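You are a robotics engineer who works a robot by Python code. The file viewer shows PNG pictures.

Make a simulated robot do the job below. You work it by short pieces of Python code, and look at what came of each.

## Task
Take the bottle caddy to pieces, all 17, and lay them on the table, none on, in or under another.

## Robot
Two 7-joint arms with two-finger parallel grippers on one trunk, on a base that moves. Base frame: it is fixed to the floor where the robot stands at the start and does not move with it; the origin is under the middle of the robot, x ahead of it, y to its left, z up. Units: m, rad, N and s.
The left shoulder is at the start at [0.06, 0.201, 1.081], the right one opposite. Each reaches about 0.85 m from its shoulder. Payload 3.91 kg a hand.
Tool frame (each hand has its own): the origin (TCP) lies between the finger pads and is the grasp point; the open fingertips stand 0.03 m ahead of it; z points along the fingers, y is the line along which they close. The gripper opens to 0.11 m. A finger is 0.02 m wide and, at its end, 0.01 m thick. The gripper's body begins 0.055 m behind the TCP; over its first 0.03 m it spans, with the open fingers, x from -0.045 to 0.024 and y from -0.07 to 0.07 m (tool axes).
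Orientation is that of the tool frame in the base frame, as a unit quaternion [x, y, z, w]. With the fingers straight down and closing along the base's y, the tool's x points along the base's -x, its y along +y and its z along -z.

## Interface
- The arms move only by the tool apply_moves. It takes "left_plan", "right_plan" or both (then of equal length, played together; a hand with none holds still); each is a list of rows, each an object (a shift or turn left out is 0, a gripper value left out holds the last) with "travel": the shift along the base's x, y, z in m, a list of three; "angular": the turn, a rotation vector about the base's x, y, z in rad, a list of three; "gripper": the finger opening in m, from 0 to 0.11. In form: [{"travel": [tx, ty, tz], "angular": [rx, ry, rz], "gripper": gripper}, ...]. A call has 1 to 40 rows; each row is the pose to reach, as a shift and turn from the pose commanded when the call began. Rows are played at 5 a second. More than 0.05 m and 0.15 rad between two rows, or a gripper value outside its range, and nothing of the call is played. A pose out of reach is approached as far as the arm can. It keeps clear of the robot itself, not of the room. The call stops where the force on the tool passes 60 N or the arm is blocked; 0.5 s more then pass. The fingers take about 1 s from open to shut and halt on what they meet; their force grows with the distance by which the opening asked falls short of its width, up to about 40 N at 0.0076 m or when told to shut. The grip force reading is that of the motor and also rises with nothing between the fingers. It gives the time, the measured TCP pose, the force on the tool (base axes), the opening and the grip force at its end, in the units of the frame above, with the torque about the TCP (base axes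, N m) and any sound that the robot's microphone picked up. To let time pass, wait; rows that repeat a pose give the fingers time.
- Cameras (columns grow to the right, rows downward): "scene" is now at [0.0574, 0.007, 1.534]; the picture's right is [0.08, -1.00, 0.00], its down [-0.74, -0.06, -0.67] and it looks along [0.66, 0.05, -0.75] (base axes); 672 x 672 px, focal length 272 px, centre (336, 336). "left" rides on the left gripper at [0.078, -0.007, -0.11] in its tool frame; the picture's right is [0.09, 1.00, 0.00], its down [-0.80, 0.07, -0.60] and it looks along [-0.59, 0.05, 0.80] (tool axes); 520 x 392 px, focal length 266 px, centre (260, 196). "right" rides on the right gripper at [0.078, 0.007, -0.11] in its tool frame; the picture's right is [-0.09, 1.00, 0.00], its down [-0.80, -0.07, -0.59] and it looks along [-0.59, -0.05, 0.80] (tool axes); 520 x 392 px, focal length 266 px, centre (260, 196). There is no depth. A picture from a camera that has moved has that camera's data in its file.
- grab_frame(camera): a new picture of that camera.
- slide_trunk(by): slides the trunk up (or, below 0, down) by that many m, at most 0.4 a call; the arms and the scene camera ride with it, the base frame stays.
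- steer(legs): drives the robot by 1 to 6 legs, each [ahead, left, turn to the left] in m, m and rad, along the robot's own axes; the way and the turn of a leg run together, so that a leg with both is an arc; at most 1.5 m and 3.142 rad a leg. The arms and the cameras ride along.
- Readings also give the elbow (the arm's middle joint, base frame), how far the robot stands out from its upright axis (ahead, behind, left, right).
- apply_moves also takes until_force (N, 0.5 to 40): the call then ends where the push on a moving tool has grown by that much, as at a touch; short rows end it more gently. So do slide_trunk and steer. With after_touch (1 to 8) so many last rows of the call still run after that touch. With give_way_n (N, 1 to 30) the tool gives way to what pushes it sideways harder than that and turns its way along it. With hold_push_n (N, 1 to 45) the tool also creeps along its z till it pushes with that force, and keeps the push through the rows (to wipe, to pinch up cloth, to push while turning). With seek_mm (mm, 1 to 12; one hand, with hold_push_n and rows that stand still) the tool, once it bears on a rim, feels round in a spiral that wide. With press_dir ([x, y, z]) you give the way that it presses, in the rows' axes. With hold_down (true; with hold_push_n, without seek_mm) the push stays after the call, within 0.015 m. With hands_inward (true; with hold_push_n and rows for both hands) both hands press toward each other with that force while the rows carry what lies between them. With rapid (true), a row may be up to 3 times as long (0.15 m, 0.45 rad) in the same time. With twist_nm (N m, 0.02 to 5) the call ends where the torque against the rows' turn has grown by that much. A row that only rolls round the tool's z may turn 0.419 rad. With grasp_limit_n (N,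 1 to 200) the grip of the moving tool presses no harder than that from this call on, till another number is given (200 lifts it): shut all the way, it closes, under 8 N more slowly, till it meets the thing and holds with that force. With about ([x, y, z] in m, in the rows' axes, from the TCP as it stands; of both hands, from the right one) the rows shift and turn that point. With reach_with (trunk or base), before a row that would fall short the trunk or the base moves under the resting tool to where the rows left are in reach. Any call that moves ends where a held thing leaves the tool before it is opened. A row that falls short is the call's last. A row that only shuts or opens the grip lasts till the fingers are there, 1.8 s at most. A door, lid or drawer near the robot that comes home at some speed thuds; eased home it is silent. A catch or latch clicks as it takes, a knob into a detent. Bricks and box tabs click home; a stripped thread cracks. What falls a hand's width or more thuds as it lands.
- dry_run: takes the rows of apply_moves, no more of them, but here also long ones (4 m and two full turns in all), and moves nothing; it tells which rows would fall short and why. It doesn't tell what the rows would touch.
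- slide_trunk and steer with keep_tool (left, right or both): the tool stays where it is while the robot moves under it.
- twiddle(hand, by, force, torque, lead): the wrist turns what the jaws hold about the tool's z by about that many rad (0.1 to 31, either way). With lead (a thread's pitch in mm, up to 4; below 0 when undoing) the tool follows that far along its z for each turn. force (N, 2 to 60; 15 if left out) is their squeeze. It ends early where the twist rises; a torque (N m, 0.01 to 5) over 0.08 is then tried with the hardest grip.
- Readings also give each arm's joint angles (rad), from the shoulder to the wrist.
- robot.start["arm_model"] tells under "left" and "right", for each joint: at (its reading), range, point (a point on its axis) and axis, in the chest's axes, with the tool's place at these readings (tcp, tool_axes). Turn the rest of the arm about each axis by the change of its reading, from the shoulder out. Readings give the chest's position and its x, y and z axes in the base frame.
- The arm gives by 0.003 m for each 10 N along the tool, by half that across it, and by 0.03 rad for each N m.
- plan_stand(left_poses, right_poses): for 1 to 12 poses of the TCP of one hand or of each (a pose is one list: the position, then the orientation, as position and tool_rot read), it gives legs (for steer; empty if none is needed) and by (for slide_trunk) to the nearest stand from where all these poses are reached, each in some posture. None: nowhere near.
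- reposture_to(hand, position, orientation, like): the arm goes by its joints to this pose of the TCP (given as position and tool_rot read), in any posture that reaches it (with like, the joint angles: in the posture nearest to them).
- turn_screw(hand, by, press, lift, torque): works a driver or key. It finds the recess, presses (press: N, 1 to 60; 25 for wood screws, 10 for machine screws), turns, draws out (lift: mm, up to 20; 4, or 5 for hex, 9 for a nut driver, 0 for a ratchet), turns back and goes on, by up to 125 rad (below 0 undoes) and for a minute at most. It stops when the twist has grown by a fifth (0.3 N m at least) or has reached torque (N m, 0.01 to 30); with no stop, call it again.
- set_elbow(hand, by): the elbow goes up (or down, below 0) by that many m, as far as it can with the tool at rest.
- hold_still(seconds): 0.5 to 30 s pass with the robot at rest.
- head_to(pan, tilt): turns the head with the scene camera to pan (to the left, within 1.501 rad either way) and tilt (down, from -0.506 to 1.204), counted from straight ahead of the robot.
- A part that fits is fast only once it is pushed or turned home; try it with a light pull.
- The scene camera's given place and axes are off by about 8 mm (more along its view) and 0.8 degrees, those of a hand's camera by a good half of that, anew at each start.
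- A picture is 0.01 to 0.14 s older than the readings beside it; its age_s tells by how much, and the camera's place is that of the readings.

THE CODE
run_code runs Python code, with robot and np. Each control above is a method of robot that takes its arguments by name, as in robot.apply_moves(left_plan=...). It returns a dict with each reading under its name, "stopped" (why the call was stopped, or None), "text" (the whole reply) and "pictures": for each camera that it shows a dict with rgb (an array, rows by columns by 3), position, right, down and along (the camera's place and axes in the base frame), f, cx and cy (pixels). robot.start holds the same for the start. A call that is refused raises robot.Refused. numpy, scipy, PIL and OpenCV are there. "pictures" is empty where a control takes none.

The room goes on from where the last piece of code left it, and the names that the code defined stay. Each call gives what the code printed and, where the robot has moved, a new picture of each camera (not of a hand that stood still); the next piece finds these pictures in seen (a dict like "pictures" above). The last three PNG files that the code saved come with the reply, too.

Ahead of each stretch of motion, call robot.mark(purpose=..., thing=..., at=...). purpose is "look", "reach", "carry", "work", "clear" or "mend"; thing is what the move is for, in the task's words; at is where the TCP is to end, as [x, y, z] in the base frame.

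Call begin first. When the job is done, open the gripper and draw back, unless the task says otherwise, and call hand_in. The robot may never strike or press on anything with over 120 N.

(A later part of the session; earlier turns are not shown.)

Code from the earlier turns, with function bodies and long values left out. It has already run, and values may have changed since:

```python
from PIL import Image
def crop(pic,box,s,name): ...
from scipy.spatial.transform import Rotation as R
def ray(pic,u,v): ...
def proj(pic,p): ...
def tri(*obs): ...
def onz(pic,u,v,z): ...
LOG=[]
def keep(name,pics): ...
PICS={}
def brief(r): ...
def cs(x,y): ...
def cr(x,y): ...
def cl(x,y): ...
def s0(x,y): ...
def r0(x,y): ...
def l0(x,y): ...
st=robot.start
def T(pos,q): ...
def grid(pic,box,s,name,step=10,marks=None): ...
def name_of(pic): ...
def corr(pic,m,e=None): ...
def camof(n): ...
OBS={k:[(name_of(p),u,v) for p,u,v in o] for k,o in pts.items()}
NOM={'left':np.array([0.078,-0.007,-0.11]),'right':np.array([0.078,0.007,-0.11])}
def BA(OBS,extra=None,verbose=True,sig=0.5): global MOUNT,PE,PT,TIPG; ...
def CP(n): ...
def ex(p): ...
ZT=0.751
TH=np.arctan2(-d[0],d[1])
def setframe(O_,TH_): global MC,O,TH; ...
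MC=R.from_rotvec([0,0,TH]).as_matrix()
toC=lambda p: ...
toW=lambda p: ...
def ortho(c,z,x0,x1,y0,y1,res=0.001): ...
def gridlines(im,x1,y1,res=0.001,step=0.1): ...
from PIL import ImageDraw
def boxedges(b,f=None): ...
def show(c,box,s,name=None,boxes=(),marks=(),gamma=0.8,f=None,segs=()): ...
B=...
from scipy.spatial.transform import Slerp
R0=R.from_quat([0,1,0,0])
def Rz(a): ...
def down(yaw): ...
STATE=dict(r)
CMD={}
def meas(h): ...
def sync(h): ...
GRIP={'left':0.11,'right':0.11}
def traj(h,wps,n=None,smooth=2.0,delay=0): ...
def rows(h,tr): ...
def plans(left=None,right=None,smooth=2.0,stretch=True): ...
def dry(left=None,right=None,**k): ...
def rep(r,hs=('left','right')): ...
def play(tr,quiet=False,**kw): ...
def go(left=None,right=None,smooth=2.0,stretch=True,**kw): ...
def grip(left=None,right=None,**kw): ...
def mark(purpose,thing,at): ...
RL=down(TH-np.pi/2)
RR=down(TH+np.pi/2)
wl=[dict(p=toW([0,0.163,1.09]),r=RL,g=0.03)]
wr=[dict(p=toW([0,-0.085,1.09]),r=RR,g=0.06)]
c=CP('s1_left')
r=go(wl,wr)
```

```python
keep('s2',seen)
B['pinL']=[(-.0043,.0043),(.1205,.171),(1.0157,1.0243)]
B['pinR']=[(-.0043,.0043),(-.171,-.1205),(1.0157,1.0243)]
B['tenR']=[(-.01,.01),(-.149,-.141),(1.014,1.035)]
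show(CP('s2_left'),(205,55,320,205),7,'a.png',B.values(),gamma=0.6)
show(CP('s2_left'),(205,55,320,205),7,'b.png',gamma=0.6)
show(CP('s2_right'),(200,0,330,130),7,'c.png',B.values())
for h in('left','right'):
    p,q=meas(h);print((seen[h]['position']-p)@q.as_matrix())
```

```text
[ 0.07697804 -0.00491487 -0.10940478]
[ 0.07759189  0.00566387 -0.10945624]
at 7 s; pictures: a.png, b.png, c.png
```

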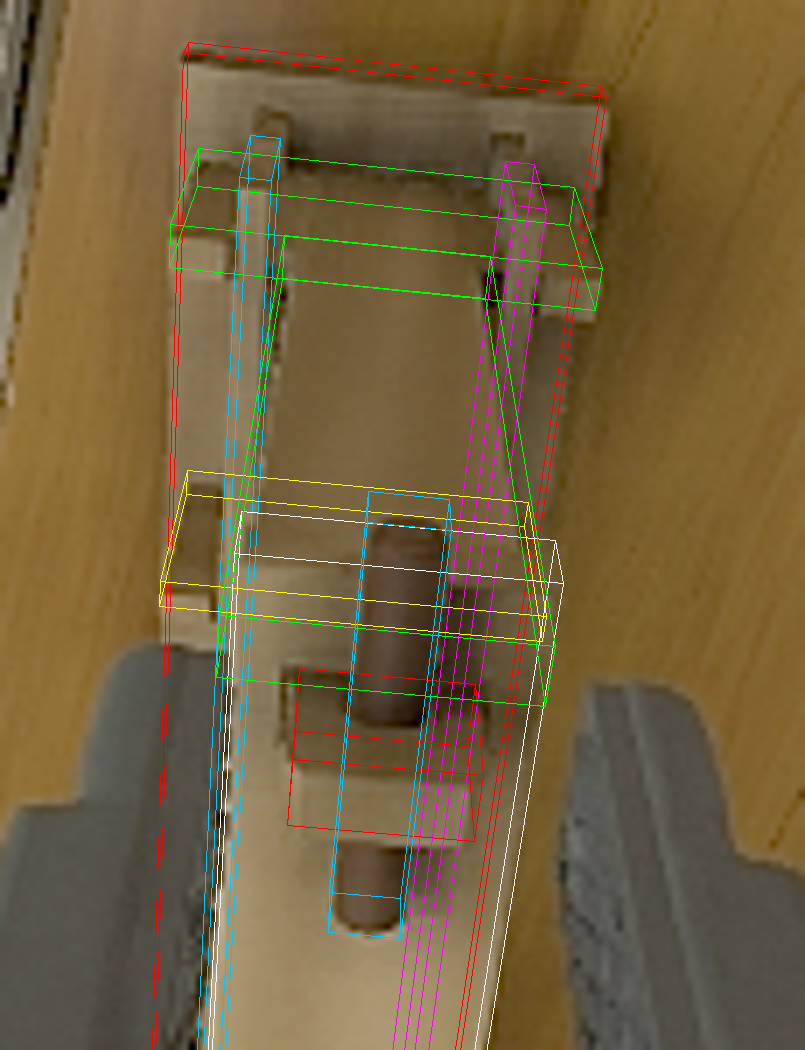

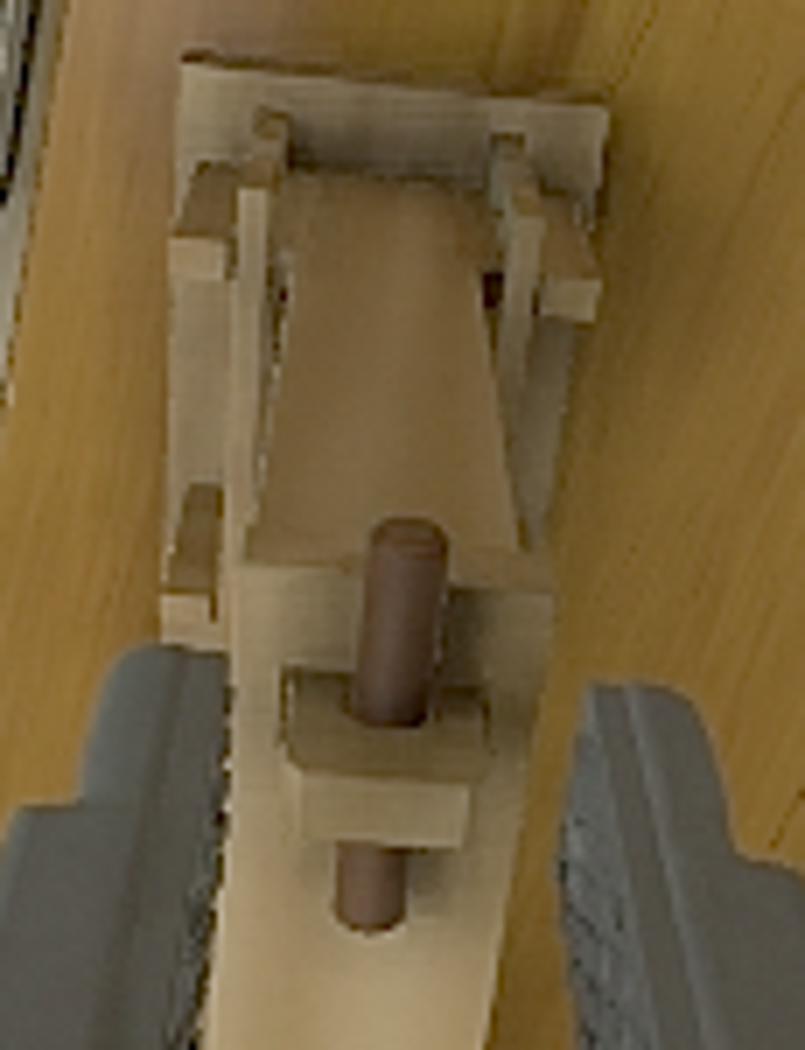

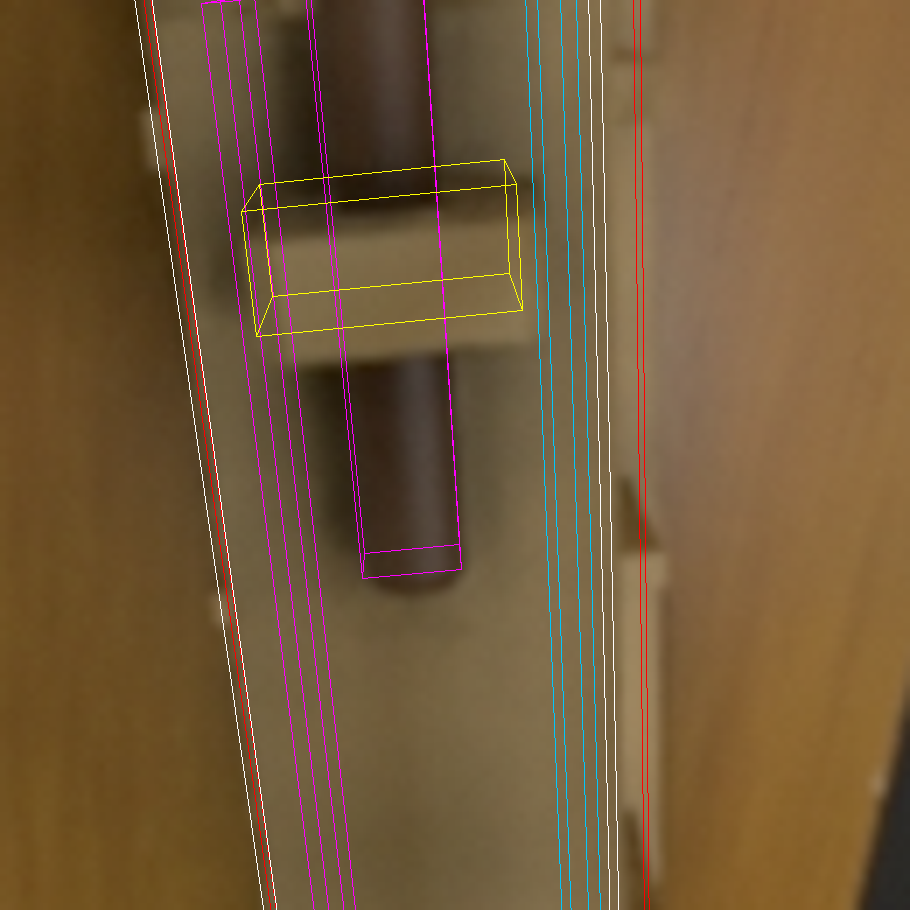

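```python
def add(n,box,s,d):
    for k,(x,y) in d.items(): OBS.setdefault(k,[]).append((n,box[0]+x/s,box[1]+y/s))
def blob(n,u,v,r=4):
    a=PICS[n]['rgb'].astype(float).sum(2);u0,v0=int(u),int(v)
    w=a[v0-r:v0+r+1,u0-r:u0+r+1];w=np.clip(np.median(w)-w-0.3*(np.median(w)-w.min()),0,None)
    yy,xx=np.mgrid[v0-r:v0+r+1,u0-r:u0+r+1]
    return (n,(w*xx).sum()/w.sum()+.5,(w*yy).sum()/w.sum()+.5)
add('s2_left',(205,55),7,dict(baseFL=(182,66),baseBL=(607,107),railFL=(256,190),earL=(199,258),ear1=(187,630),tenL=(385,812),pinLout=(410,540),pinLin=(370,917),handFL=(243,567),handBL=(553,596)))
add('s2_right',(200,0),7,dict(pinRin=(415,583)))
OBS['knot']=[blob(n,u,v,3) for n,u,v in OBS['knot']]+[blob('s2_left',324,43)]
OBS['knot2']=[blob(n,u,v,3) for n,u,v in OBS['knot2']]
k3=np.array([0.983,-0.021,ZT])
print([proj(CP(n),k3) for n in('s2_right','s1_scene','s0_scene')])
OBS['knot3']=[blob('s2_right',55,24,5),blob('s1_scene',*proj(CP('s1_scene'),k3),2)]
k4=np.array([0.944,0.507,ZT])
OBS['knot4']=[blob(n,*proj(CP(n),k4),3) for n in('s1_left','s1_scene','s2_scene')]
OBS['handBL']=[o for o in OBS['handBL'] if o[0]!='s1_scene']
def ex2(p):
    z=lambda k:p[k][2]
    return ex(p)+[(z('knot3')-z('knot'))/.0005,(z('knot4')-z('knot'))/.0005,(z('handFL')-z('handBL'))/.0005]
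BA(OBS,ex2)
for k in PT: print(k,toC(PT[k]).round(4))
print({k:(v*1000).round(1).tolist() for k,v in PE.items()})
```

```text
[array([52.32486503, 25.29257717]), array([400.17505712, 340.86258179]), array([361.5797983 , 297.24093409])]
cost 44.03184879789453 261
{'scene': [-0.0075, 0.0018, 0.0164, 0.0002, -0.0027, 0.0084], 'right': [-0.003, -0.002, 0.0062, -0.0031, 0.001, -0.0007], 'left': [-0.0011, 0.0009, -0.0076, 0.0109, -0.0001, -0.0033]} [0.00951198 0.05517763 0.02982478]
baseFL [0.5701 0.1868 0.7645] [[-0.1, 0.3], [-0.1, 0.1], [-0.2, 0.2], [-0.0, 0.4], [0.0, -0.0], [0.1, -0.2]]
baseFR [ 0.6688 -0.1343  0.7644] [[0.1, 0.5], [0.2, 0.1], [-0.1, 0.1], [0.1, -0.6], [0.1, -0.3]]
baseBL [0.6587 0.2132 0.7641] [[0.7, -0.5], [0.5, 0.5], [-0.1, 0.9]]
handFL [0.5995 0.1894 1.0143] [[-0.1, 1.2], [0.1, 0.0], [-0.1, 0.4], [-0.1, 0.1]]
pinLout [0.6139 0.2025 1.021 ] [[0.0, 0.2], [-0.1, 0.3], [-1.0, -0.4], [0.3, -0.8]]
pinLin [0.6283 0.1552 1.0202] [[0.0, -0.2], [0.2, -0.3], [0.9, 0.2], [0.5, -0.2], [-0.3, 1.0]]
tenL [0.6203 0.1787 1.0358] [[0.1, -0.1], [-0.1, -0.1], [-0.1, 0.9], [-0.5, -0.3]]
railFL [0.5918 0.1853 0.8355] [[0.1, -0.1], [0.1, 0.2], [0.1, -0.1], [0.2, -0.0], [-0.1, -0.3], [0.0, 0.0]]
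railFR [ 0.6855 -0.1199  0.8353] [[-0.0, -0.1], [0.0, -0.2], [0.0, 0.1], [-0.1, 0.3]]
knot [0.6886 0.265  0.7485] [[-0.2, -0.1], [-0.3, -0.1], [0.0, 0.1], [-0.2, 0.1], [0.1, -0.2]]
knot2 [ 0.6842 -0.1968  0.7486] [[-0.3, 0.1], [-0.2, 0.2], [0.0, 0.3]]
pinRin [ 0.6996 -0.0736  1.0206] [[0.0, -0.1], [-0.0, 0.1], [-0.1, -0.0]]
earL [0.5865 0.1679 0.8304] [[-0.1, -0.2], [-0.0, -0.3], [0.3, -0.1], [0.2, 0.4]]
ear1 [0.6078 0.0979 0.8314] [[0.4, -0.4], [-0.1, 0.2], [-0.5, -0.0], [-0.1, -2.4]]
ear2 [0.6293 0.0297 0.8315] [[0.1, -0.4], [-0.1, -0.7], [0.0, 0.4]]
ear3 [ 0.6499 -0.0393  0.8312] [[0.0, -0.2], [0.1, 0.5], [-0.0, -0.5]]
mark [0.5363 0.2434 0.7483] [[-0.3, -0.1], [-0.2, -0.0]]
handBL [0.6323 0.1994 1.0143] [[0.0, -0.3], [0.2, 0.1]]
knot3 [ 0.9842 -0.021   0.7485] [[-0.0, 0.0], [0.1, -0.0]]
knot4 [0.945  0.5058 0.7485] [[0.0, 0.0], [-0.0, -0.0], [0.0, 0.0]]
baseFL [-0.0468  0.1679  0.7645]
baseFR [-0.0471 -0.1679  0.7644]
baseBL [0.0456 0.1671 0.7641]
handFL [-0.018   0.1618  1.0143]
pinLout [-3.000e-04  1.700e-01  1.021e+00]
pinLin [-6.0000e-04  1.2060e-01  1.0202e+00]
tenL [-0.0012  0.1454  1.0358]
railFL [-0.0265  0.1602  0.8355]
railFR [-0.0269 -0.1591  0.8353]
knot [0.0895 0.2078 0.7485]
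knot2 [-0.0508 -0.2322  0.7486]
pinRin [ 1.0000e-04 -1.1910e-01  1.0206e+00]
earL [-0.0367  0.1451  0.8304]
ear1 [-0.037   0.0719  0.8314]
ear2 [-3.650e-02  4.000e-04  8.315e-01]
ear3 [-0.0372 -0.0716  0.8312]
mark [-0.0624  0.232   0.7483]
handBL [0.0163 0.1617 1.0143]
knot3 [ 0.2877 -0.1527  0.7485]
knot4 [0.4054 0.3623 0.7485]
{'s0_left': [-0.0, 0.1, 0.0, -1.0, 0.0, 0.0], 's0_right': [0.0, 0.0, -0.0, -0.1, 0.1, 0.0], 's0_scene': [-0.2, -0.1, 0.0, 0.3, -0.3, 0.4], 's1_left': [-0.4, 0.8, 0.2, 0.5, -0.8, -1.2], 's1_right': [0.3, -0.2, -0.1, -0.0, 0.6, -0.2], 's1_scene': [0.1, 0.1, 0.0, -0.1, 0.0, -0.1], 's2_left': [-0.6, -0.7, -0.3, 1.1, -0.6, 1.1], 's2_right': [-0.2, -0.1, -0.0, 0.0, -0.2, -0.2], 's2_scene': [0.0, 0.0, 0.0, -0.1, 0.1, -0.0]}
at 7 s; pictures: none, as the robot has not moved
```

```python
setframe(toW([-0.0006,0,0]),TH);ZT=0.7495
def fuse(h,pics=None,gain=0.6):
    p,q=meas(h);pics=pics or STATE.get('pictures') or {}
    if h in pics:
        pc=np.array(pics[h]['position'])-q.apply(NOM[h]);print(h,'cam-based minus cmd',((pc-CMD[h][0])@MC*1000).round(1),'reading',((p-CMD[h][0])@MC*1000).round(1));p=(p+pc)/2
    CMD[h][0]=CMD[h][0]+gain*(p-CMD[h][0])
fuse('left',seen);fuse('right',seen)
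p,q=meas('left');c=CP('s2_left');print('tip pred',proj(c,CMD['left'][0]+q.apply([0.0095,0.015,0.0298])),'seen 288.6,152.9')
r=go([dict(p=toW([0,0.163,1.0465]),g=0.02,v=0.02)],[dict(p=toW([0,-0.085,1.029]),g=0.048,v=0.025)])
r=grip(left=0.0,right=0.0)
```

```text
left cam-based minus cmd [-0.4 -0.9 -1.1] reading [-2.5  0.1 -0.5]
right cam-based minus cmd [ 0.2 -0.5  0.3] reading [-1.1 -0.9  0.8]
tip pred [288.79364851 154.32838011] seen 288.6,152.9
t 9.0 stopped: None
  left C [-1.0000e-04  1.6230e-01  1.0476e+00] err mm [-0.1 -0.7  1.1] rot [ 0.004 -0.002  0.005] F [ 0.1  0.1 -0.3] Tq [ 0.01 -0.04  0.03] w 0.0198 gf 0.1
  right C [ 0.0012 -0.0856  1.03  ] err mm [ 1.2 -0.6  1. ] rot [0.005 0.004 0.   ] F [ 0.9 -0.6 -0.4] Tq [0.   0.01 0.02] w 0.0519 gf 0.0
  > left joints allow a turn about the tool's z of: [2.443, -5.061]
  > right joints allow a turn about the tool's z of: [5.585, -1.92]
t 9.8 stopped: None
  left C [-1.0000e-04  1.6250e-01  1.0476e+00] err mm [-0.1 -0.5  1.1] rot [ 0.006 -0.001  0.005] F [ 0.  -0.3 -0.3] Tq [-0.02 -0.   -0.03] w 0.0074 gf 40.2
  right C [ 1.0000e-03 -8.5500e-02  1.0302e+00] err mm [ 1.  -0.5  1.2] rot [0.006 0.002 0.   ] F [ 0.1 -1.3  2.2] Tq [-0.01 -0.01  0.  ] w 0.0348 gf 40.6
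  > left joints allow a turn about the tool's z of: [2.443, -5.061]
  > right joints allow a turn about the tool's z of: [5.585, -1.92]
at 10 s; pictures: scene, right, left
```

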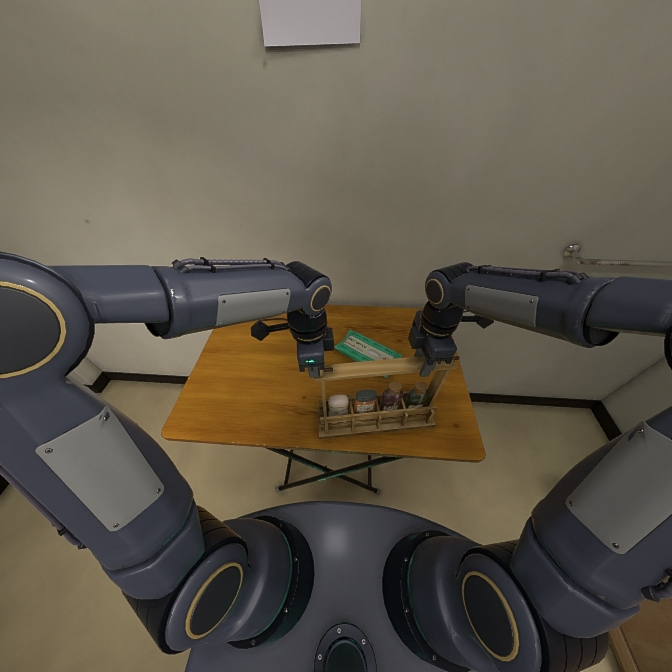

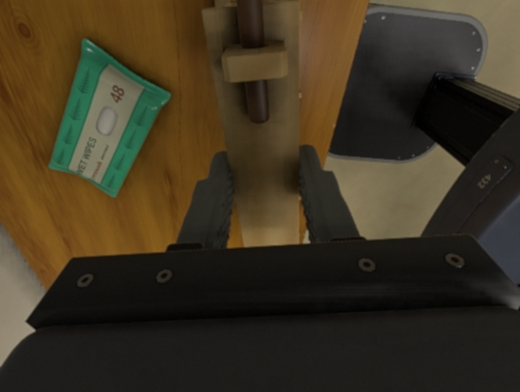

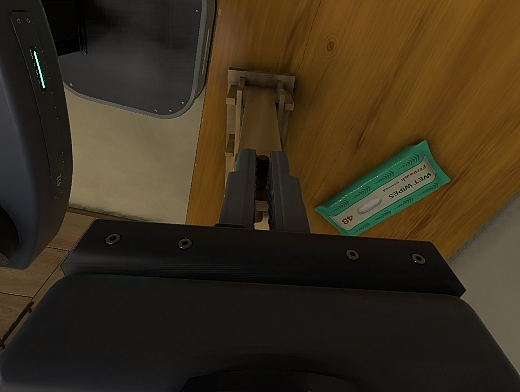

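```python
keep('s3',seen)
mark('work','left pin: pull it out of the post',toW([0,0.203,1.0465]))
r=go([dict(p=CMD['left'][0]+MC@[0,0.04,0],v=0.005)],until_force=20,smooth=1.0)
```

```text
t 12.1 stopped: None
  left C [7.0000e-04 2.0260e-01 1.0459e+00] err mm [ 0.7 -0.4 -0.6] rot [ 0.006 -0.001  0.005] F [-0.5  0.1  0.6] Tq [-0.03 -0.   -0.01] w 0.0074 gf 40.8
  right C [ 0.0011 -0.0853  1.0302] err mm [ 1.1 -0.3  1.2] rot [0.006 0.002 0.   ] F [ 1.  -0.8  1.3] Tq [ 0.01  0.01 -0.02] w 0.0348 gf 40.1
  > left joints allow a turn about the tool's z of: [2.269, -5.236]
at 12 s; pictures: scene, left
```

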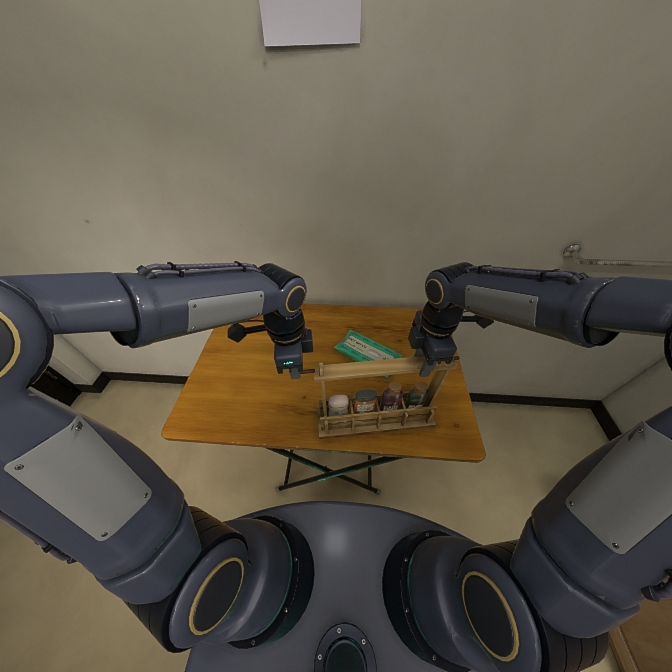

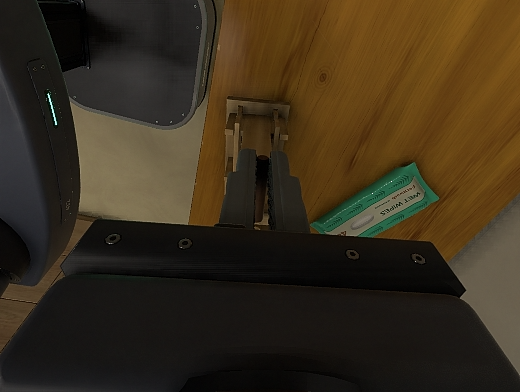

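```python
TT=0.119;TO=np.array([0.554,0.092,0]);MT=Rz(TT).as_matrix()
tW=lambda p:TO+np.array(p)@MT.T
toT=lambda p:(np.array(p)-TO)@MT
pl=toW([0.04,0.262,ZT+0.03]);print(toT(pl))
mark('carry','left pin',pl)
r=go([dict(p=toW([0.015,0.25,1.03])),dict(p=pl+[0,0,0.06]),dict(p=pl+[0,0,0.007],v=0.025)])
r=go([dict(p=pl+[0,0,-0.005],v=0.002)],until_force=2.5,smooth=0.01)
print(r['text'])
```

```text
[0.09521083 0.20016854 0.7795    ]
t 14.6 stopped: None
  left C [0.0383 0.2617 0.7875] err mm [-1.7 -0.3  1. ] rot [ 0.006 -0.001  0.006] F [ 0.7  0.4 -0.9] Tq [-0.04 -0.02 -0.02] w 0.0074 gf 39.4
  right C [ 0.0012 -0.0852  1.0302] err mm [ 1.2 -0.2  1.2] rot [0.006 0.002 0.   ] F [-0.2 -1.7  0.8] Tq [0. 0. 0.] w 0.0348 gf 40.1
  > left joints allow a turn about the tool's z of: [2.618, -5.411]
t 16.4 stopped: stopped in row 7 (left hand): the force on the tool changed by as much as was asked; the commanded pose now lies on the row's line, as far along as the tool got
  left C [0.0386 0.2623 0.7806] err mm [0. 0. 0.] rot [0. 0. 0.] F [-0.3  0.3 -1.2] Tq [ 0.03  0.01 -0.01] w 0.0074 gf 40.1
  right C [ 0.0012 -0.0852  1.0302] err mm [ 1.2 -0.2  1.2] rot [0.006 0.002 0.   ] F [-0.5 -0.7  2. ] Tq [-0.01 -0.02  0.01] w 0.0348 gf 40.2
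  > left joints allow a turn about the tool's z of: [2.618, -5.411]
  > stopped in row 7 (left hand): the force on the tool changed by as much as was asked; the commanded pose now lies on the row's line, as far along as the tool got
time: 16.4
left_position: [0.6234, 0.3019, 0.7806]
left_tool_rot: [0.592, 0.806, 0.002, -0.002]
left_wrist_force: [-0.4, 0.2, -1.2]
left_torque: [0.02, 0.02, -0.01]
left_grip_width: 0.0074
left_grasp_force: 40.1
left_joint angles: [-0.072, 0.927, -0.185, 1.909, -0.618, 0.36, -0.845]
left_elbow: [0.5229, 0.345, 1.2764]
right_position: [0.69, -0.0412, 1.0302]
right_tool_rot: [0.805, -0.594, -0.003, -0.001]
right_wrist_force: [-0.3, -0.8, 2.0]
right_torque: [0.0, -0.02, 0.01]
right_grip_width: 0.0348
right_grasp_force: 40.2
right_joint angles: [-0.199, 0.435, 0.068, 1.747, -0.41, 1.091, -1.271]
right_elbow: [0.4591, -0.1996, 1.379]
left joints allow a turn about the tool's z of: [2.618, -5.411]
trunk travel left (down, up): [-0.525, 0.065]
robot x, y, heading: [0.2263, 0.0524, 0.127]
stands out: [0.507, 0.287, 0.311, 0.349]
chest position: [0.2277, 0.0546, 1.0809]
chest axes: [[0.9924, 0.1229, -0.002], [-0.1229, 0.9924, 0.0001], [0.002, 0.0002, 1.0]]
head pan, tilt: [0.079, 0.841]
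stopped in row 7 (left hand): the force on the tool changed by as much as was asked; the commanded pose now lies on the row's line, as far along as the tool got
at 16 s; pictures: scene, left
```

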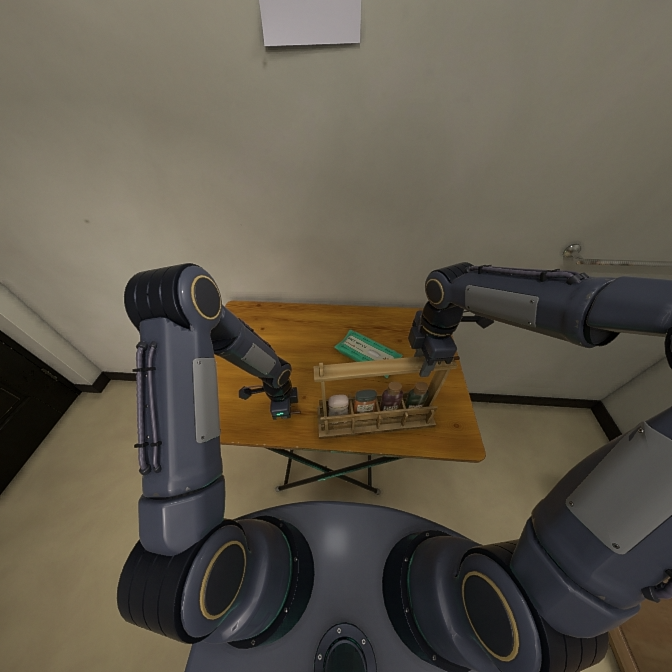

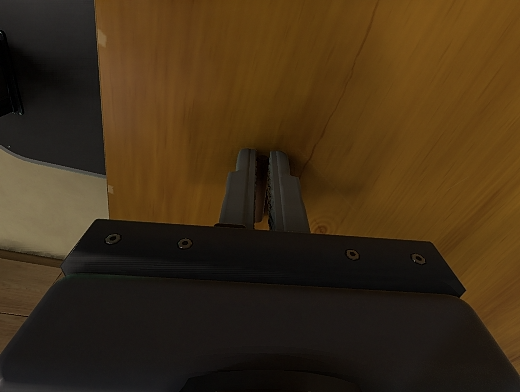

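```python
ZT=0.750
mark('clear','left pin',CMD['left'][0]+[0,0,0.05])
r=grip(left=0.02,right=0.05,quiet=True)
mark('reach','caddy handle and right pin',toW([0,0.0,1.036]))
wl=[dict(p=CMD['left'][0]+[0,0,0.03],v=0.025),dict(p=toW([0.02,0.25,1.05]),g=0.03,r=RL),dict(p=toW([0.0,0.20,1.10])),dict(p=toW([0,0.03,1.10]),g=0.055),dict(p=toW([0,0.0,1.075]),v=0.03)]
wr=[dict(p=toW([0,-0.085,1.075]),v=0.02),dict(p=toW([0,-0.11,1.09]),v=0.02),dict(p=toW([0,-0.163,1.09]),g=0.03,v=0.02),dict(p=toW([0,-0.163,1.075]),v=0.02)]
dry(wl,wr)
r=go(wl,wr)
```

```text
rows 17
every row is in reach
t 22.0 stopped: None
  left C [ 2.600e-03 -6.000e-04  1.074e+00] err mm [ 2.6 -0.6 -1. ] rot [-0.01   0.003 -0.004] F [ 0.8  0.8 -0.9] Tq [-0.03 -0.   -0.02] w 0.0546 gf 0.1
  right C [-1.0000e-04 -1.6320e-01  1.0747e+00] err mm [-0.1 -0.2 -0.3] rot [ 0.01  -0.003  0.002] F [-0.1 -0.5  0.9] Tq [-0.01 -0.04 -0.03] w 0.0299 gf 0.0
  > left joints allow a turn about the tool's z of: [2.793, -4.363]
  > right joints allow a turn about the tool's z of: [5.585, -1.571]
at 22 s; pictures: scene, right, left
```

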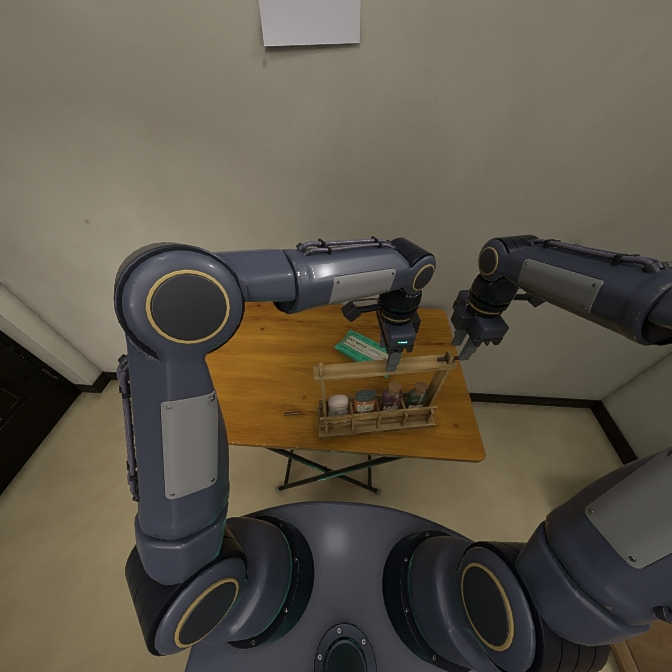

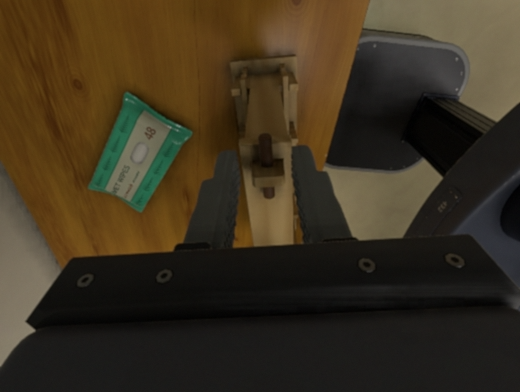

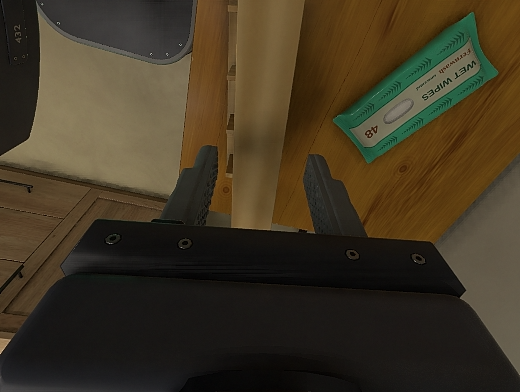

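```python
keep('s4',seen)
fuse('left',seen);fuse('right',seen)
B['pinR']=[(-.004,.004),(-.170,-.120),(1.0165,1.0245)]
B['handle']=[(-.0172,.0172),(-.162,.162),(1.004,1.0143)]
B['base']=[(-.0465,.0465),(-.168,.168),(.75,.764)]
show(CP('s4_right'),(210,45,325,215),6,'a.png',[B[k] for k in('base','handle','pinR','tenR','upF','upB')],gamma=0.7)
show(CP('s4_left'),(200,0,330,235),4,'b.png',[B[k] for k in('base','handle')],gamma=0.7)
show(CP('s4_scene'),(275,340,475,450),6,'c.png')
```

```text
left cam-based minus cmd [ 1.7 -0.1 -1.5] reading [ 2.6 -0.6 -1. ]
right cam-based minus cmd [ 0.3 -0.8  1.2] reading [-0.1 -0.2 -0.3]
at 22 s; pictures: a.png, b.png, c.png
```

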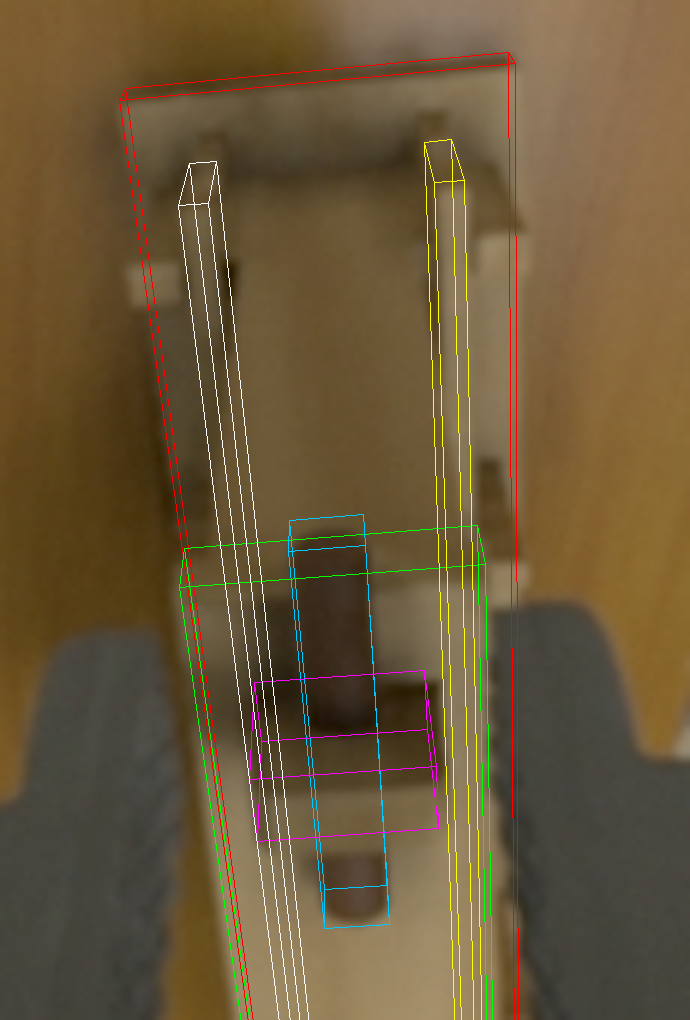

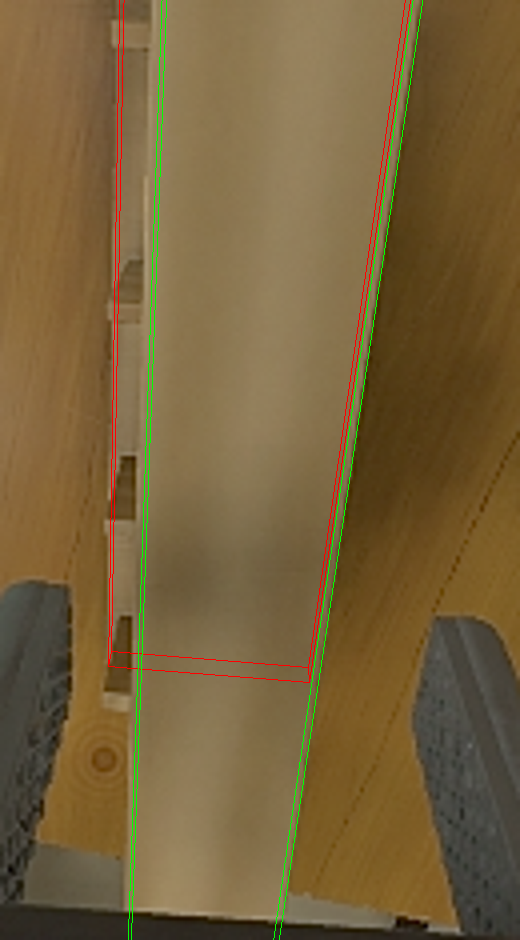

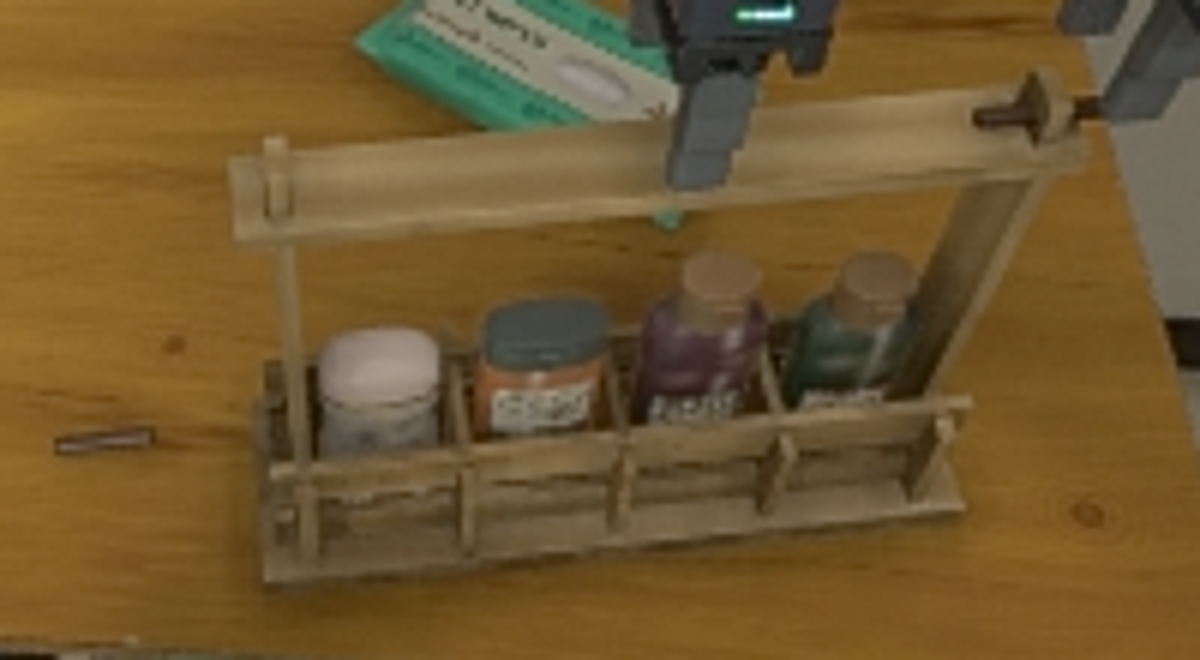

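```python
mark('reach','right pin and caddy handle',toW([0,-0.163,1.0465]))
r=go([dict(p=toW([-0.0007,0,1.0365]),g=0.046,v=0.02)],[dict(p=toW([-0.0005,-0.163,1.0462]),g=0.02,v=0.02)],quiet=True)
r=grip(left=0.0,right=0.0)
if 0.005<r['right_grip_width']<0.009 and 0.03<r['left_grip_width']<0.038:
    mark('work','right pin: pull it out of the post',toW([0,-0.203,1.0465]))
    r=go(right=[dict(p=CMD['right'][0]+MC@[0,-0.04,0],v=0.005)],until_force=20,smooth=1.0)
```

```text
t 25.1 stopped: None
  left C [-1.2000e-03  1.0000e-04  1.0355e+00] err mm [-0.5  0.1 -1. ] rot [-0.005 -0.004 -0.004] F [ 1.1 -1.8 -0.1] Tq [0.01 0.01 0.  ] w 0.0352 gf 39.4
  right C [ 0.     -0.1625  1.0467] err mm [0.5 0.5 0.5] rot [0.009 0.002 0.005] F [-0.7  1.6  4.7] Tq [ 0.04 -0.01 -0.01] w 0.0075 gf 40.0
  > left joints allow a turn about the tool's z of: [2.793, -4.538]
  > right joints allow a turn about the tool's z of: [5.585, -1.571]
t 27.2 stopped: None
  left C [-9.0000e-04  4.0000e-04  1.0356e+00] err mm [-0.2  0.4 -0.9] rot [-0.006 -0.002 -0.004] F [-0.3 -0.1  0.5] Tq [-0.06  0.03 -0.02] w 0.0352 gf 39.4
  right C [-0.0011 -0.2033  1.0452] err mm [-0.6 -0.3 -1. ] rot [0.006 0.002 0.005] F [ 0.4 -0.8 -0.6] Tq [-0.03 -0.04  0.03] w 0.0075 gf 40.2
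  > right joints allow a turn about the tool's z of: [5.585, -1.571]
at 27 s; pictures: scene, right, left
```

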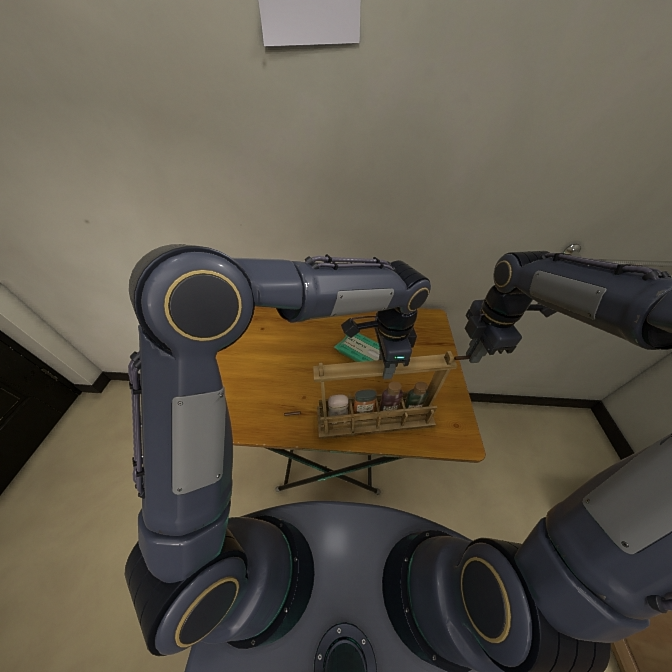

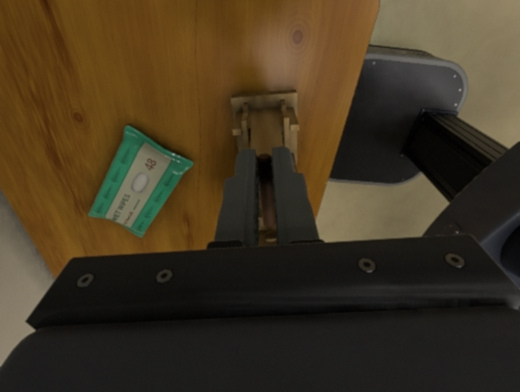

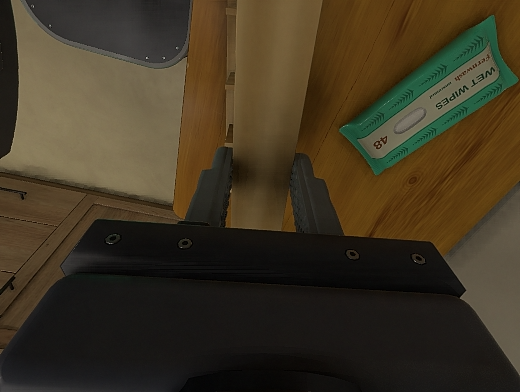

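```python
def reach(h,p,r_):
    t=robot.dry_run(**{h+'_plan':rows(h,[(np.array(p),r_,GRIP[h])])})['text'];return t
RLT=down(TT-np.pi/2);RRT=down(TT+np.pi/2)
def tilt(ax,a,r_): return R.from_rotvec(np.array(ax)*a)*r_
for tx in(0.41,0.44,0.47,0.5):
    print(tx,reach('left',tW([tx+0.018-0.056*0.74,0.36,ZT+0.04]),tilt(MT[:,1],-np.radians(48),RLT)))
print('handle',reach('left',tW([0.245,0.36,ZT+0.03]),RLT))
for tx,ty in[(0.335,-0.315),(0.335,-0.235),(0.36,-0.235)]:
    print(tx,ty,reach('right',tW([tx,ty,ZT+0.13]),RRT))
```

```text
0.41 every row is in reach
0.44 every row is in reach
0.47 every row is in reach
0.5 every row is in reach
handle every row is in reach
0.335 -0.315 every row is in reach
0.335 -0.235 every row is in reach
0.36 -0.235 every row is in reach
at 27 s; pictures: scene
```

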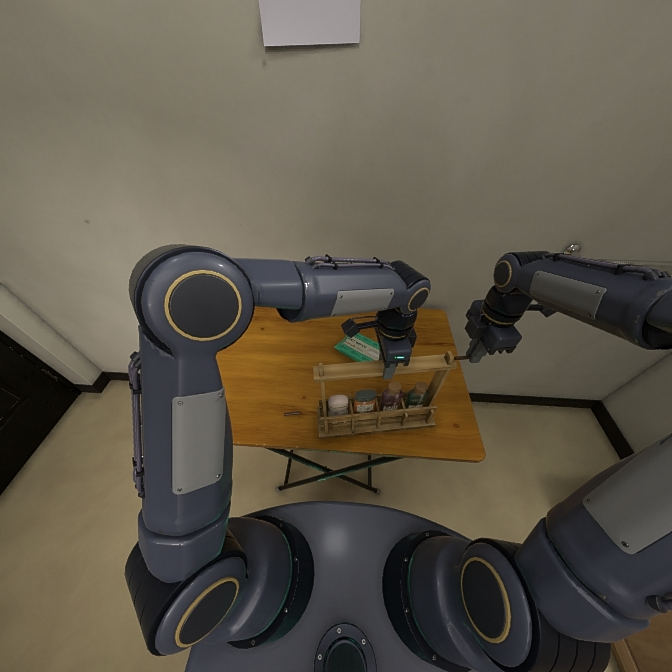

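```python
mark('work','handle: lift it off the posts',CMD['left'][0]+[0,0,0.036])
r=go([dict(p=CMD['left'][0]+[0,0,0.036],v=0.005)],[dict(p=toW([0.004,-0.238,1.042]),v=0.005)],until_force=7,smooth=1.0)
```

```text
t 29.9 stopped: None
  left C [-0.0012 -0.      1.0722] err mm [-0.5 -0.  -0.3] rot [-0.004 -0.001 -0.004] F [ 0.2  0.2 -0.8] Tq [-0.04  0.   -0.02] w 0.0352 gf 39.7
  right C [ 0.0032 -0.2367  1.0419] err mm [-0.8  1.3 -0.1] rot [0.007 0.    0.005] F [ 0.3  0.1 -0.3] Tq [-0.06 -0.01  0.  ] w 0.0075 gf 40.5
  > left joints allow a turn about the tool's z of: [2.793, -4.363]
  > right joints allow a turn about the tool's z of: [5.76, -1.396]
at 30 s; pictures: scene, right, left
```

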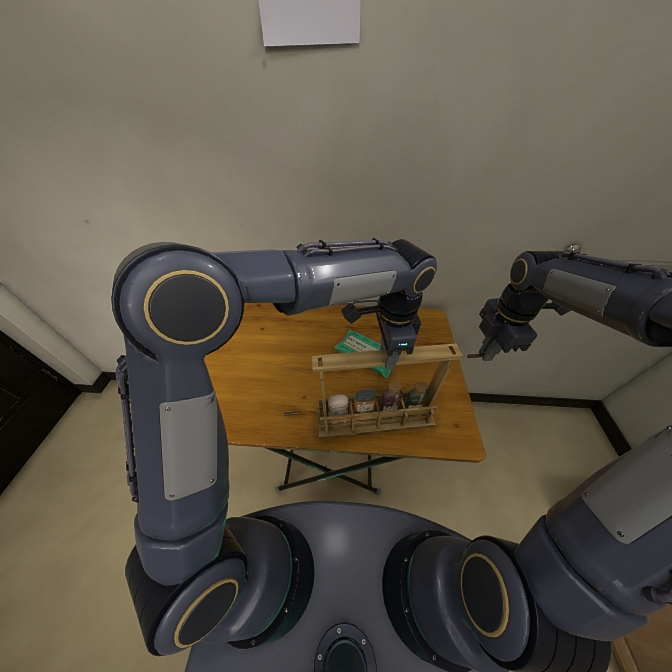

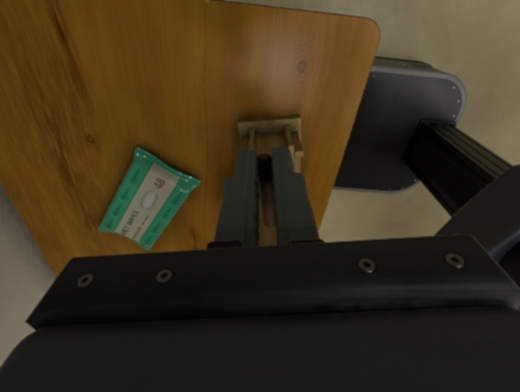

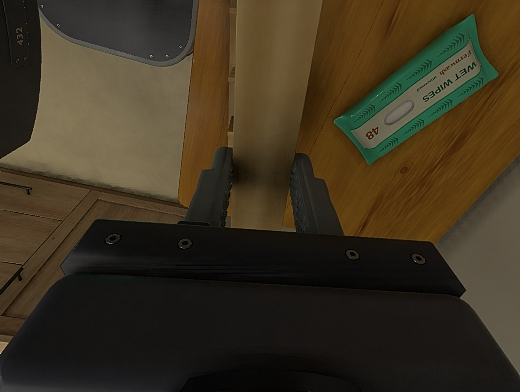

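```python
ph=tW([0.245,0.36,ZT+0.032]);pr=toW([0.016,-0.262,ZT+0.0303])
mark('carry','handle and right pin',ph)
wl=[dict(p=toW([0.005,0.01,1.105]),v=0.03),dict(p=tW([0.22,0.27,1.08]),r=RLT),dict(p=ph+[0,0,0.07]),dict(p=ph+[0,0,0.006],v=0.025)]
wr=[dict(p=toW([0.016,-0.262,1.0])),dict(p=pr+[0,0,0.05]),dict(p=pr+[0,0,0.008],v=0.02),dict(p=pr,v=0.005)]
r=go(wl,wr)
r=go([dict(p=ph+[0,0,-0.005],v=0.002)],until_force=2.5,smooth=0.01)
```

```text
t 35.3 stopped: None
  left C [0.2157 0.3923 0.7887] err mm [-0.3 -0.1  0.7] rot [-0.008  0.005 -0.   ] F [ 0.3 -0.4 -1.4] Tq [-0.01  0.01  0.01] w 0.0352 gf 39.1
  right C [ 0.0164 -0.2606  0.7792] err mm [ 0.4  1.4 -1.1] rot [0.004 0.001 0.005] F [-0.3  0.3  0.1] Tq [ 0.02 -0.01 -0.03] w 0.0075 gf 39.9
  > left joints allow a turn about the tool's z of: [1.571, -5.411]
  > right joints allow a turn about the tool's z of: [5.76, -1.745]
t 37.0 stopped: stopped in row 6 (left hand): the force on the tool changed by as much as was asked; the commanded pose now lies on the row's line, as far along as the tool got
  left C [0.217  0.3921 0.7797] err mm [0. 0. 0.] rot [0. 0. 0.] F [-0.3 -0.6 -0.8] Tq [ 0.07 -0.04  0.02] w 0.0352 gf 39.6
  right C [ 0.0165 -0.2606  0.7791] err mm [ 0.5  1.4 -1.2] rot [0.004 0.001 0.005] F [ 0.4  0.3 -0.1] Tq [ 0.04 -0.01  0.01] w 0.0075 gf 40.3
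  > left joints allow a turn about the tool's z of: [1.571, -5.411]
  > stopped in row 6 (left hand): the force on the tool changed by as much as was asked; the commanded pose now lies on the row's line, as far along as the tool got
at 37 s; pictures: scene, right, left
```

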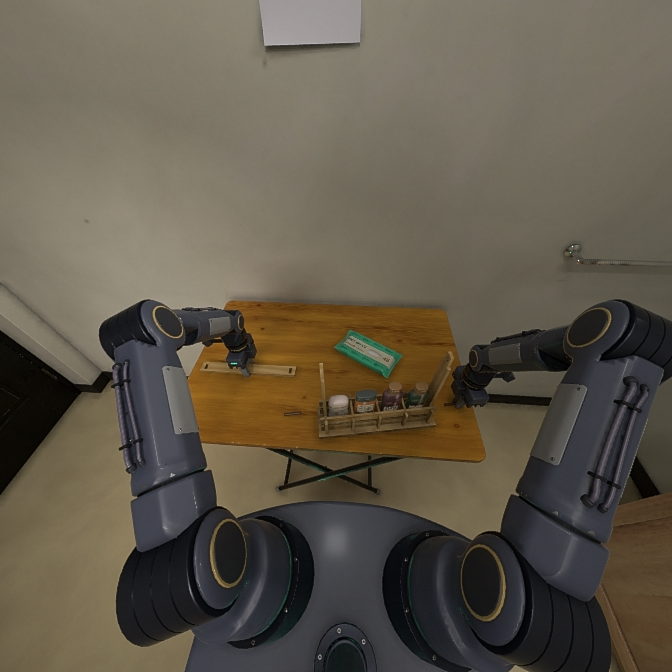

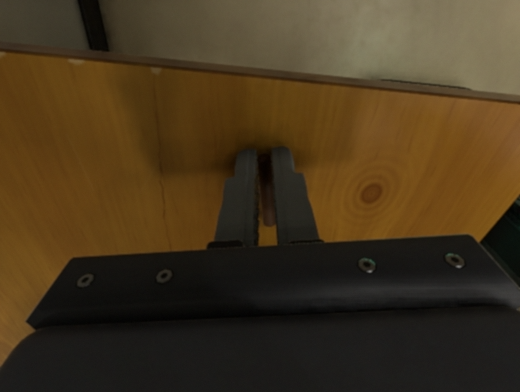

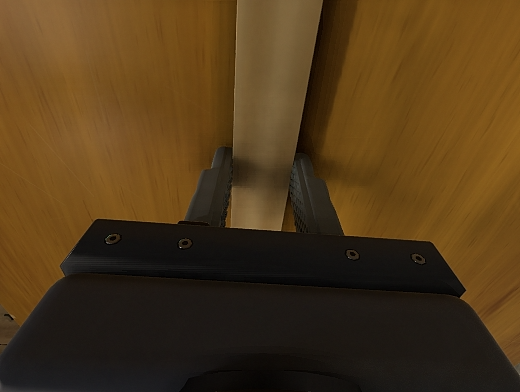

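```python
keep('s5',seen);ZT=0.7492
def triC(*o): 
    p,e=tri(*[(CP(name_of(a)) if not isinstance(a,str) else CP(a),u,v) for a,u,v in o]);return toC(p).round(4),e
print(triC(cs(272,420),cr(860,318),l0(695,535),s0(287,492)))
print(triC(cs(465,378),cr(645,398),cl(605,388),l0(430,617),r0(765,572),s0(438,441)))
print(triC(cs(667,322),cr(420,485),s0(597,372)))
print(triC(cs(855,323),cr(208,522)))
def ell(c,a,b,n=24,e=2.):
    t=np.linspace(0,2*np.pi,n+1);f=lambda s:np.sign(s)*abs(s)**(2/e)
    Pq=toW(np.array(c)+np.stack([a*f(np.cos(t)),b*f(np.sin(t)),0*t],1));return list(zip(Pq[:-1],Pq[1:]))
show(CP('s5_scene'),(305,345,465,445),8,'a.png')
```

```text
(array([-4.000e-04,  1.075e-01,  8.792e-01]), [[0.0, -0.1], [0.4, 0.3], [-0.6, 0.6], [-0.2, 0.6]])
(array([-0.0017,  0.0363,  0.8966]), [[-0.0, 0.4], [-0.2, -1.2], [0.3, 2.8], [-0.7, 0.2], [1.3, 0.4], [0.2, 0.6]])
(array([-0.0026, -0.0351,  0.927 ]), [[0.3, -0.0], [0.2, 0.0], [-0.1, 0.1]])
(array([-0.0038, -0.1051,  0.9161]), [[-0.1, -0.0], [-0.2, -0.0]])
at 37 s; pictures: a.png
```

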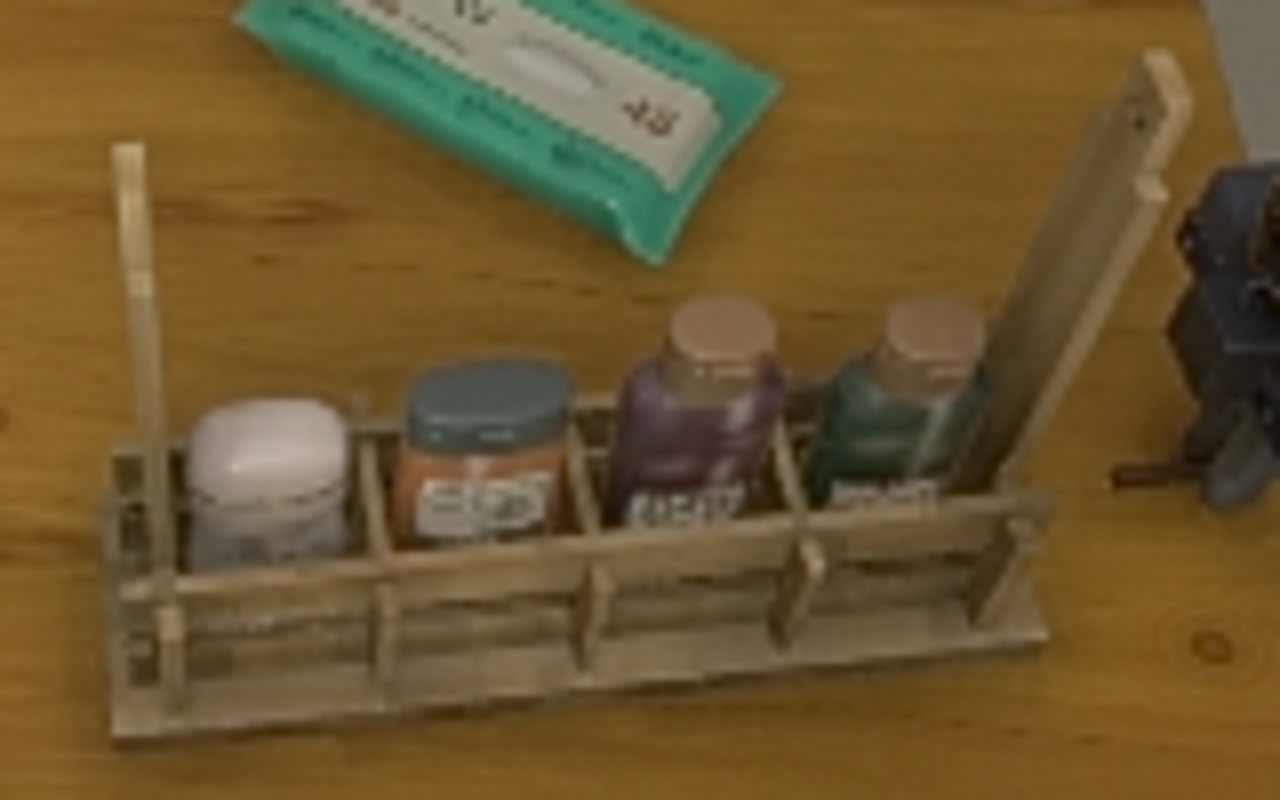

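```python
def handboxes(w):
    h=w/2
    return [[(-.01,.01),(h,h+.01),(.005,.03)],[(-.01,.01),(-h-.01,-h),(.005,.03)],
      [(-.012,.012),(h,h+.018),(-.055,.005)],[(-.012,.012),(-h-.018,-h),(-.055,.005)],
      [(-.045,.024),(-.07,.07),(-.085,-.055)],[(-.045,.03),(-.07,.07),(-.125,-.085)],
      [(-.045,.045),(-.045,.045),(-.25,-.125)],[(.06,.112),(-.028,.028),(-.155,-.098)]]
def toolf(p,q): return lambda V:np.array(p)+q.apply(V)
l=LOG[0]
im1=show(CP('s2_scene'),(235,235,345,385),6,None,handboxes(0.03),f=toolf(l['left_position'],R.from_quat(l['left_tool_rot'])),gamma=0.6)
im2=show(CP('s2_scene'),(400,225,510,375),6,None,handboxes(0.06),f=toolf(l['right_position'],R.from_quat(l['right_tool_rot'])),gamma=0.6)
def side(ims,name):
    o=Image.new('RGB',(sum(i.width for i in ims),max(i.height for i in ims)));x=0
    for i in ims: o.paste(i,(x,0));x+=i.width
    o.save(name)
side([im1,im2],'a.png')
im1=show(CP('s0_scene'),(200,200,310,350),6,None,handboxes(0.11),f=toolf(st['left_position'],R.from_quat(st['left_tool_rot'])),gamma=0.6)
im2=show(CP('s0_scene'),(362,220,472,370),6,None,handboxes(0.11),f=toolf(st['right_position'],R.from_quat(st['right_tool_rot'])),gamma=0.6)
side([im1,im2],'b.png')
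sg=ell([-.0004,.1075,.872],.016,.028,e=2.6)+ell([-.0017,.0363,.8966],.015,.027,e=2.3)+ell([-.0026,-.0351,.927],.016,.016)+ell([-.0038,-.1051,.916],.015,.015)
side([show(CP('s1_right'),(185,60,385,160),6,None,segs=sg)],'c.png')
```

```text
at 37 s; pictures: a.png, b.png, c.png
```

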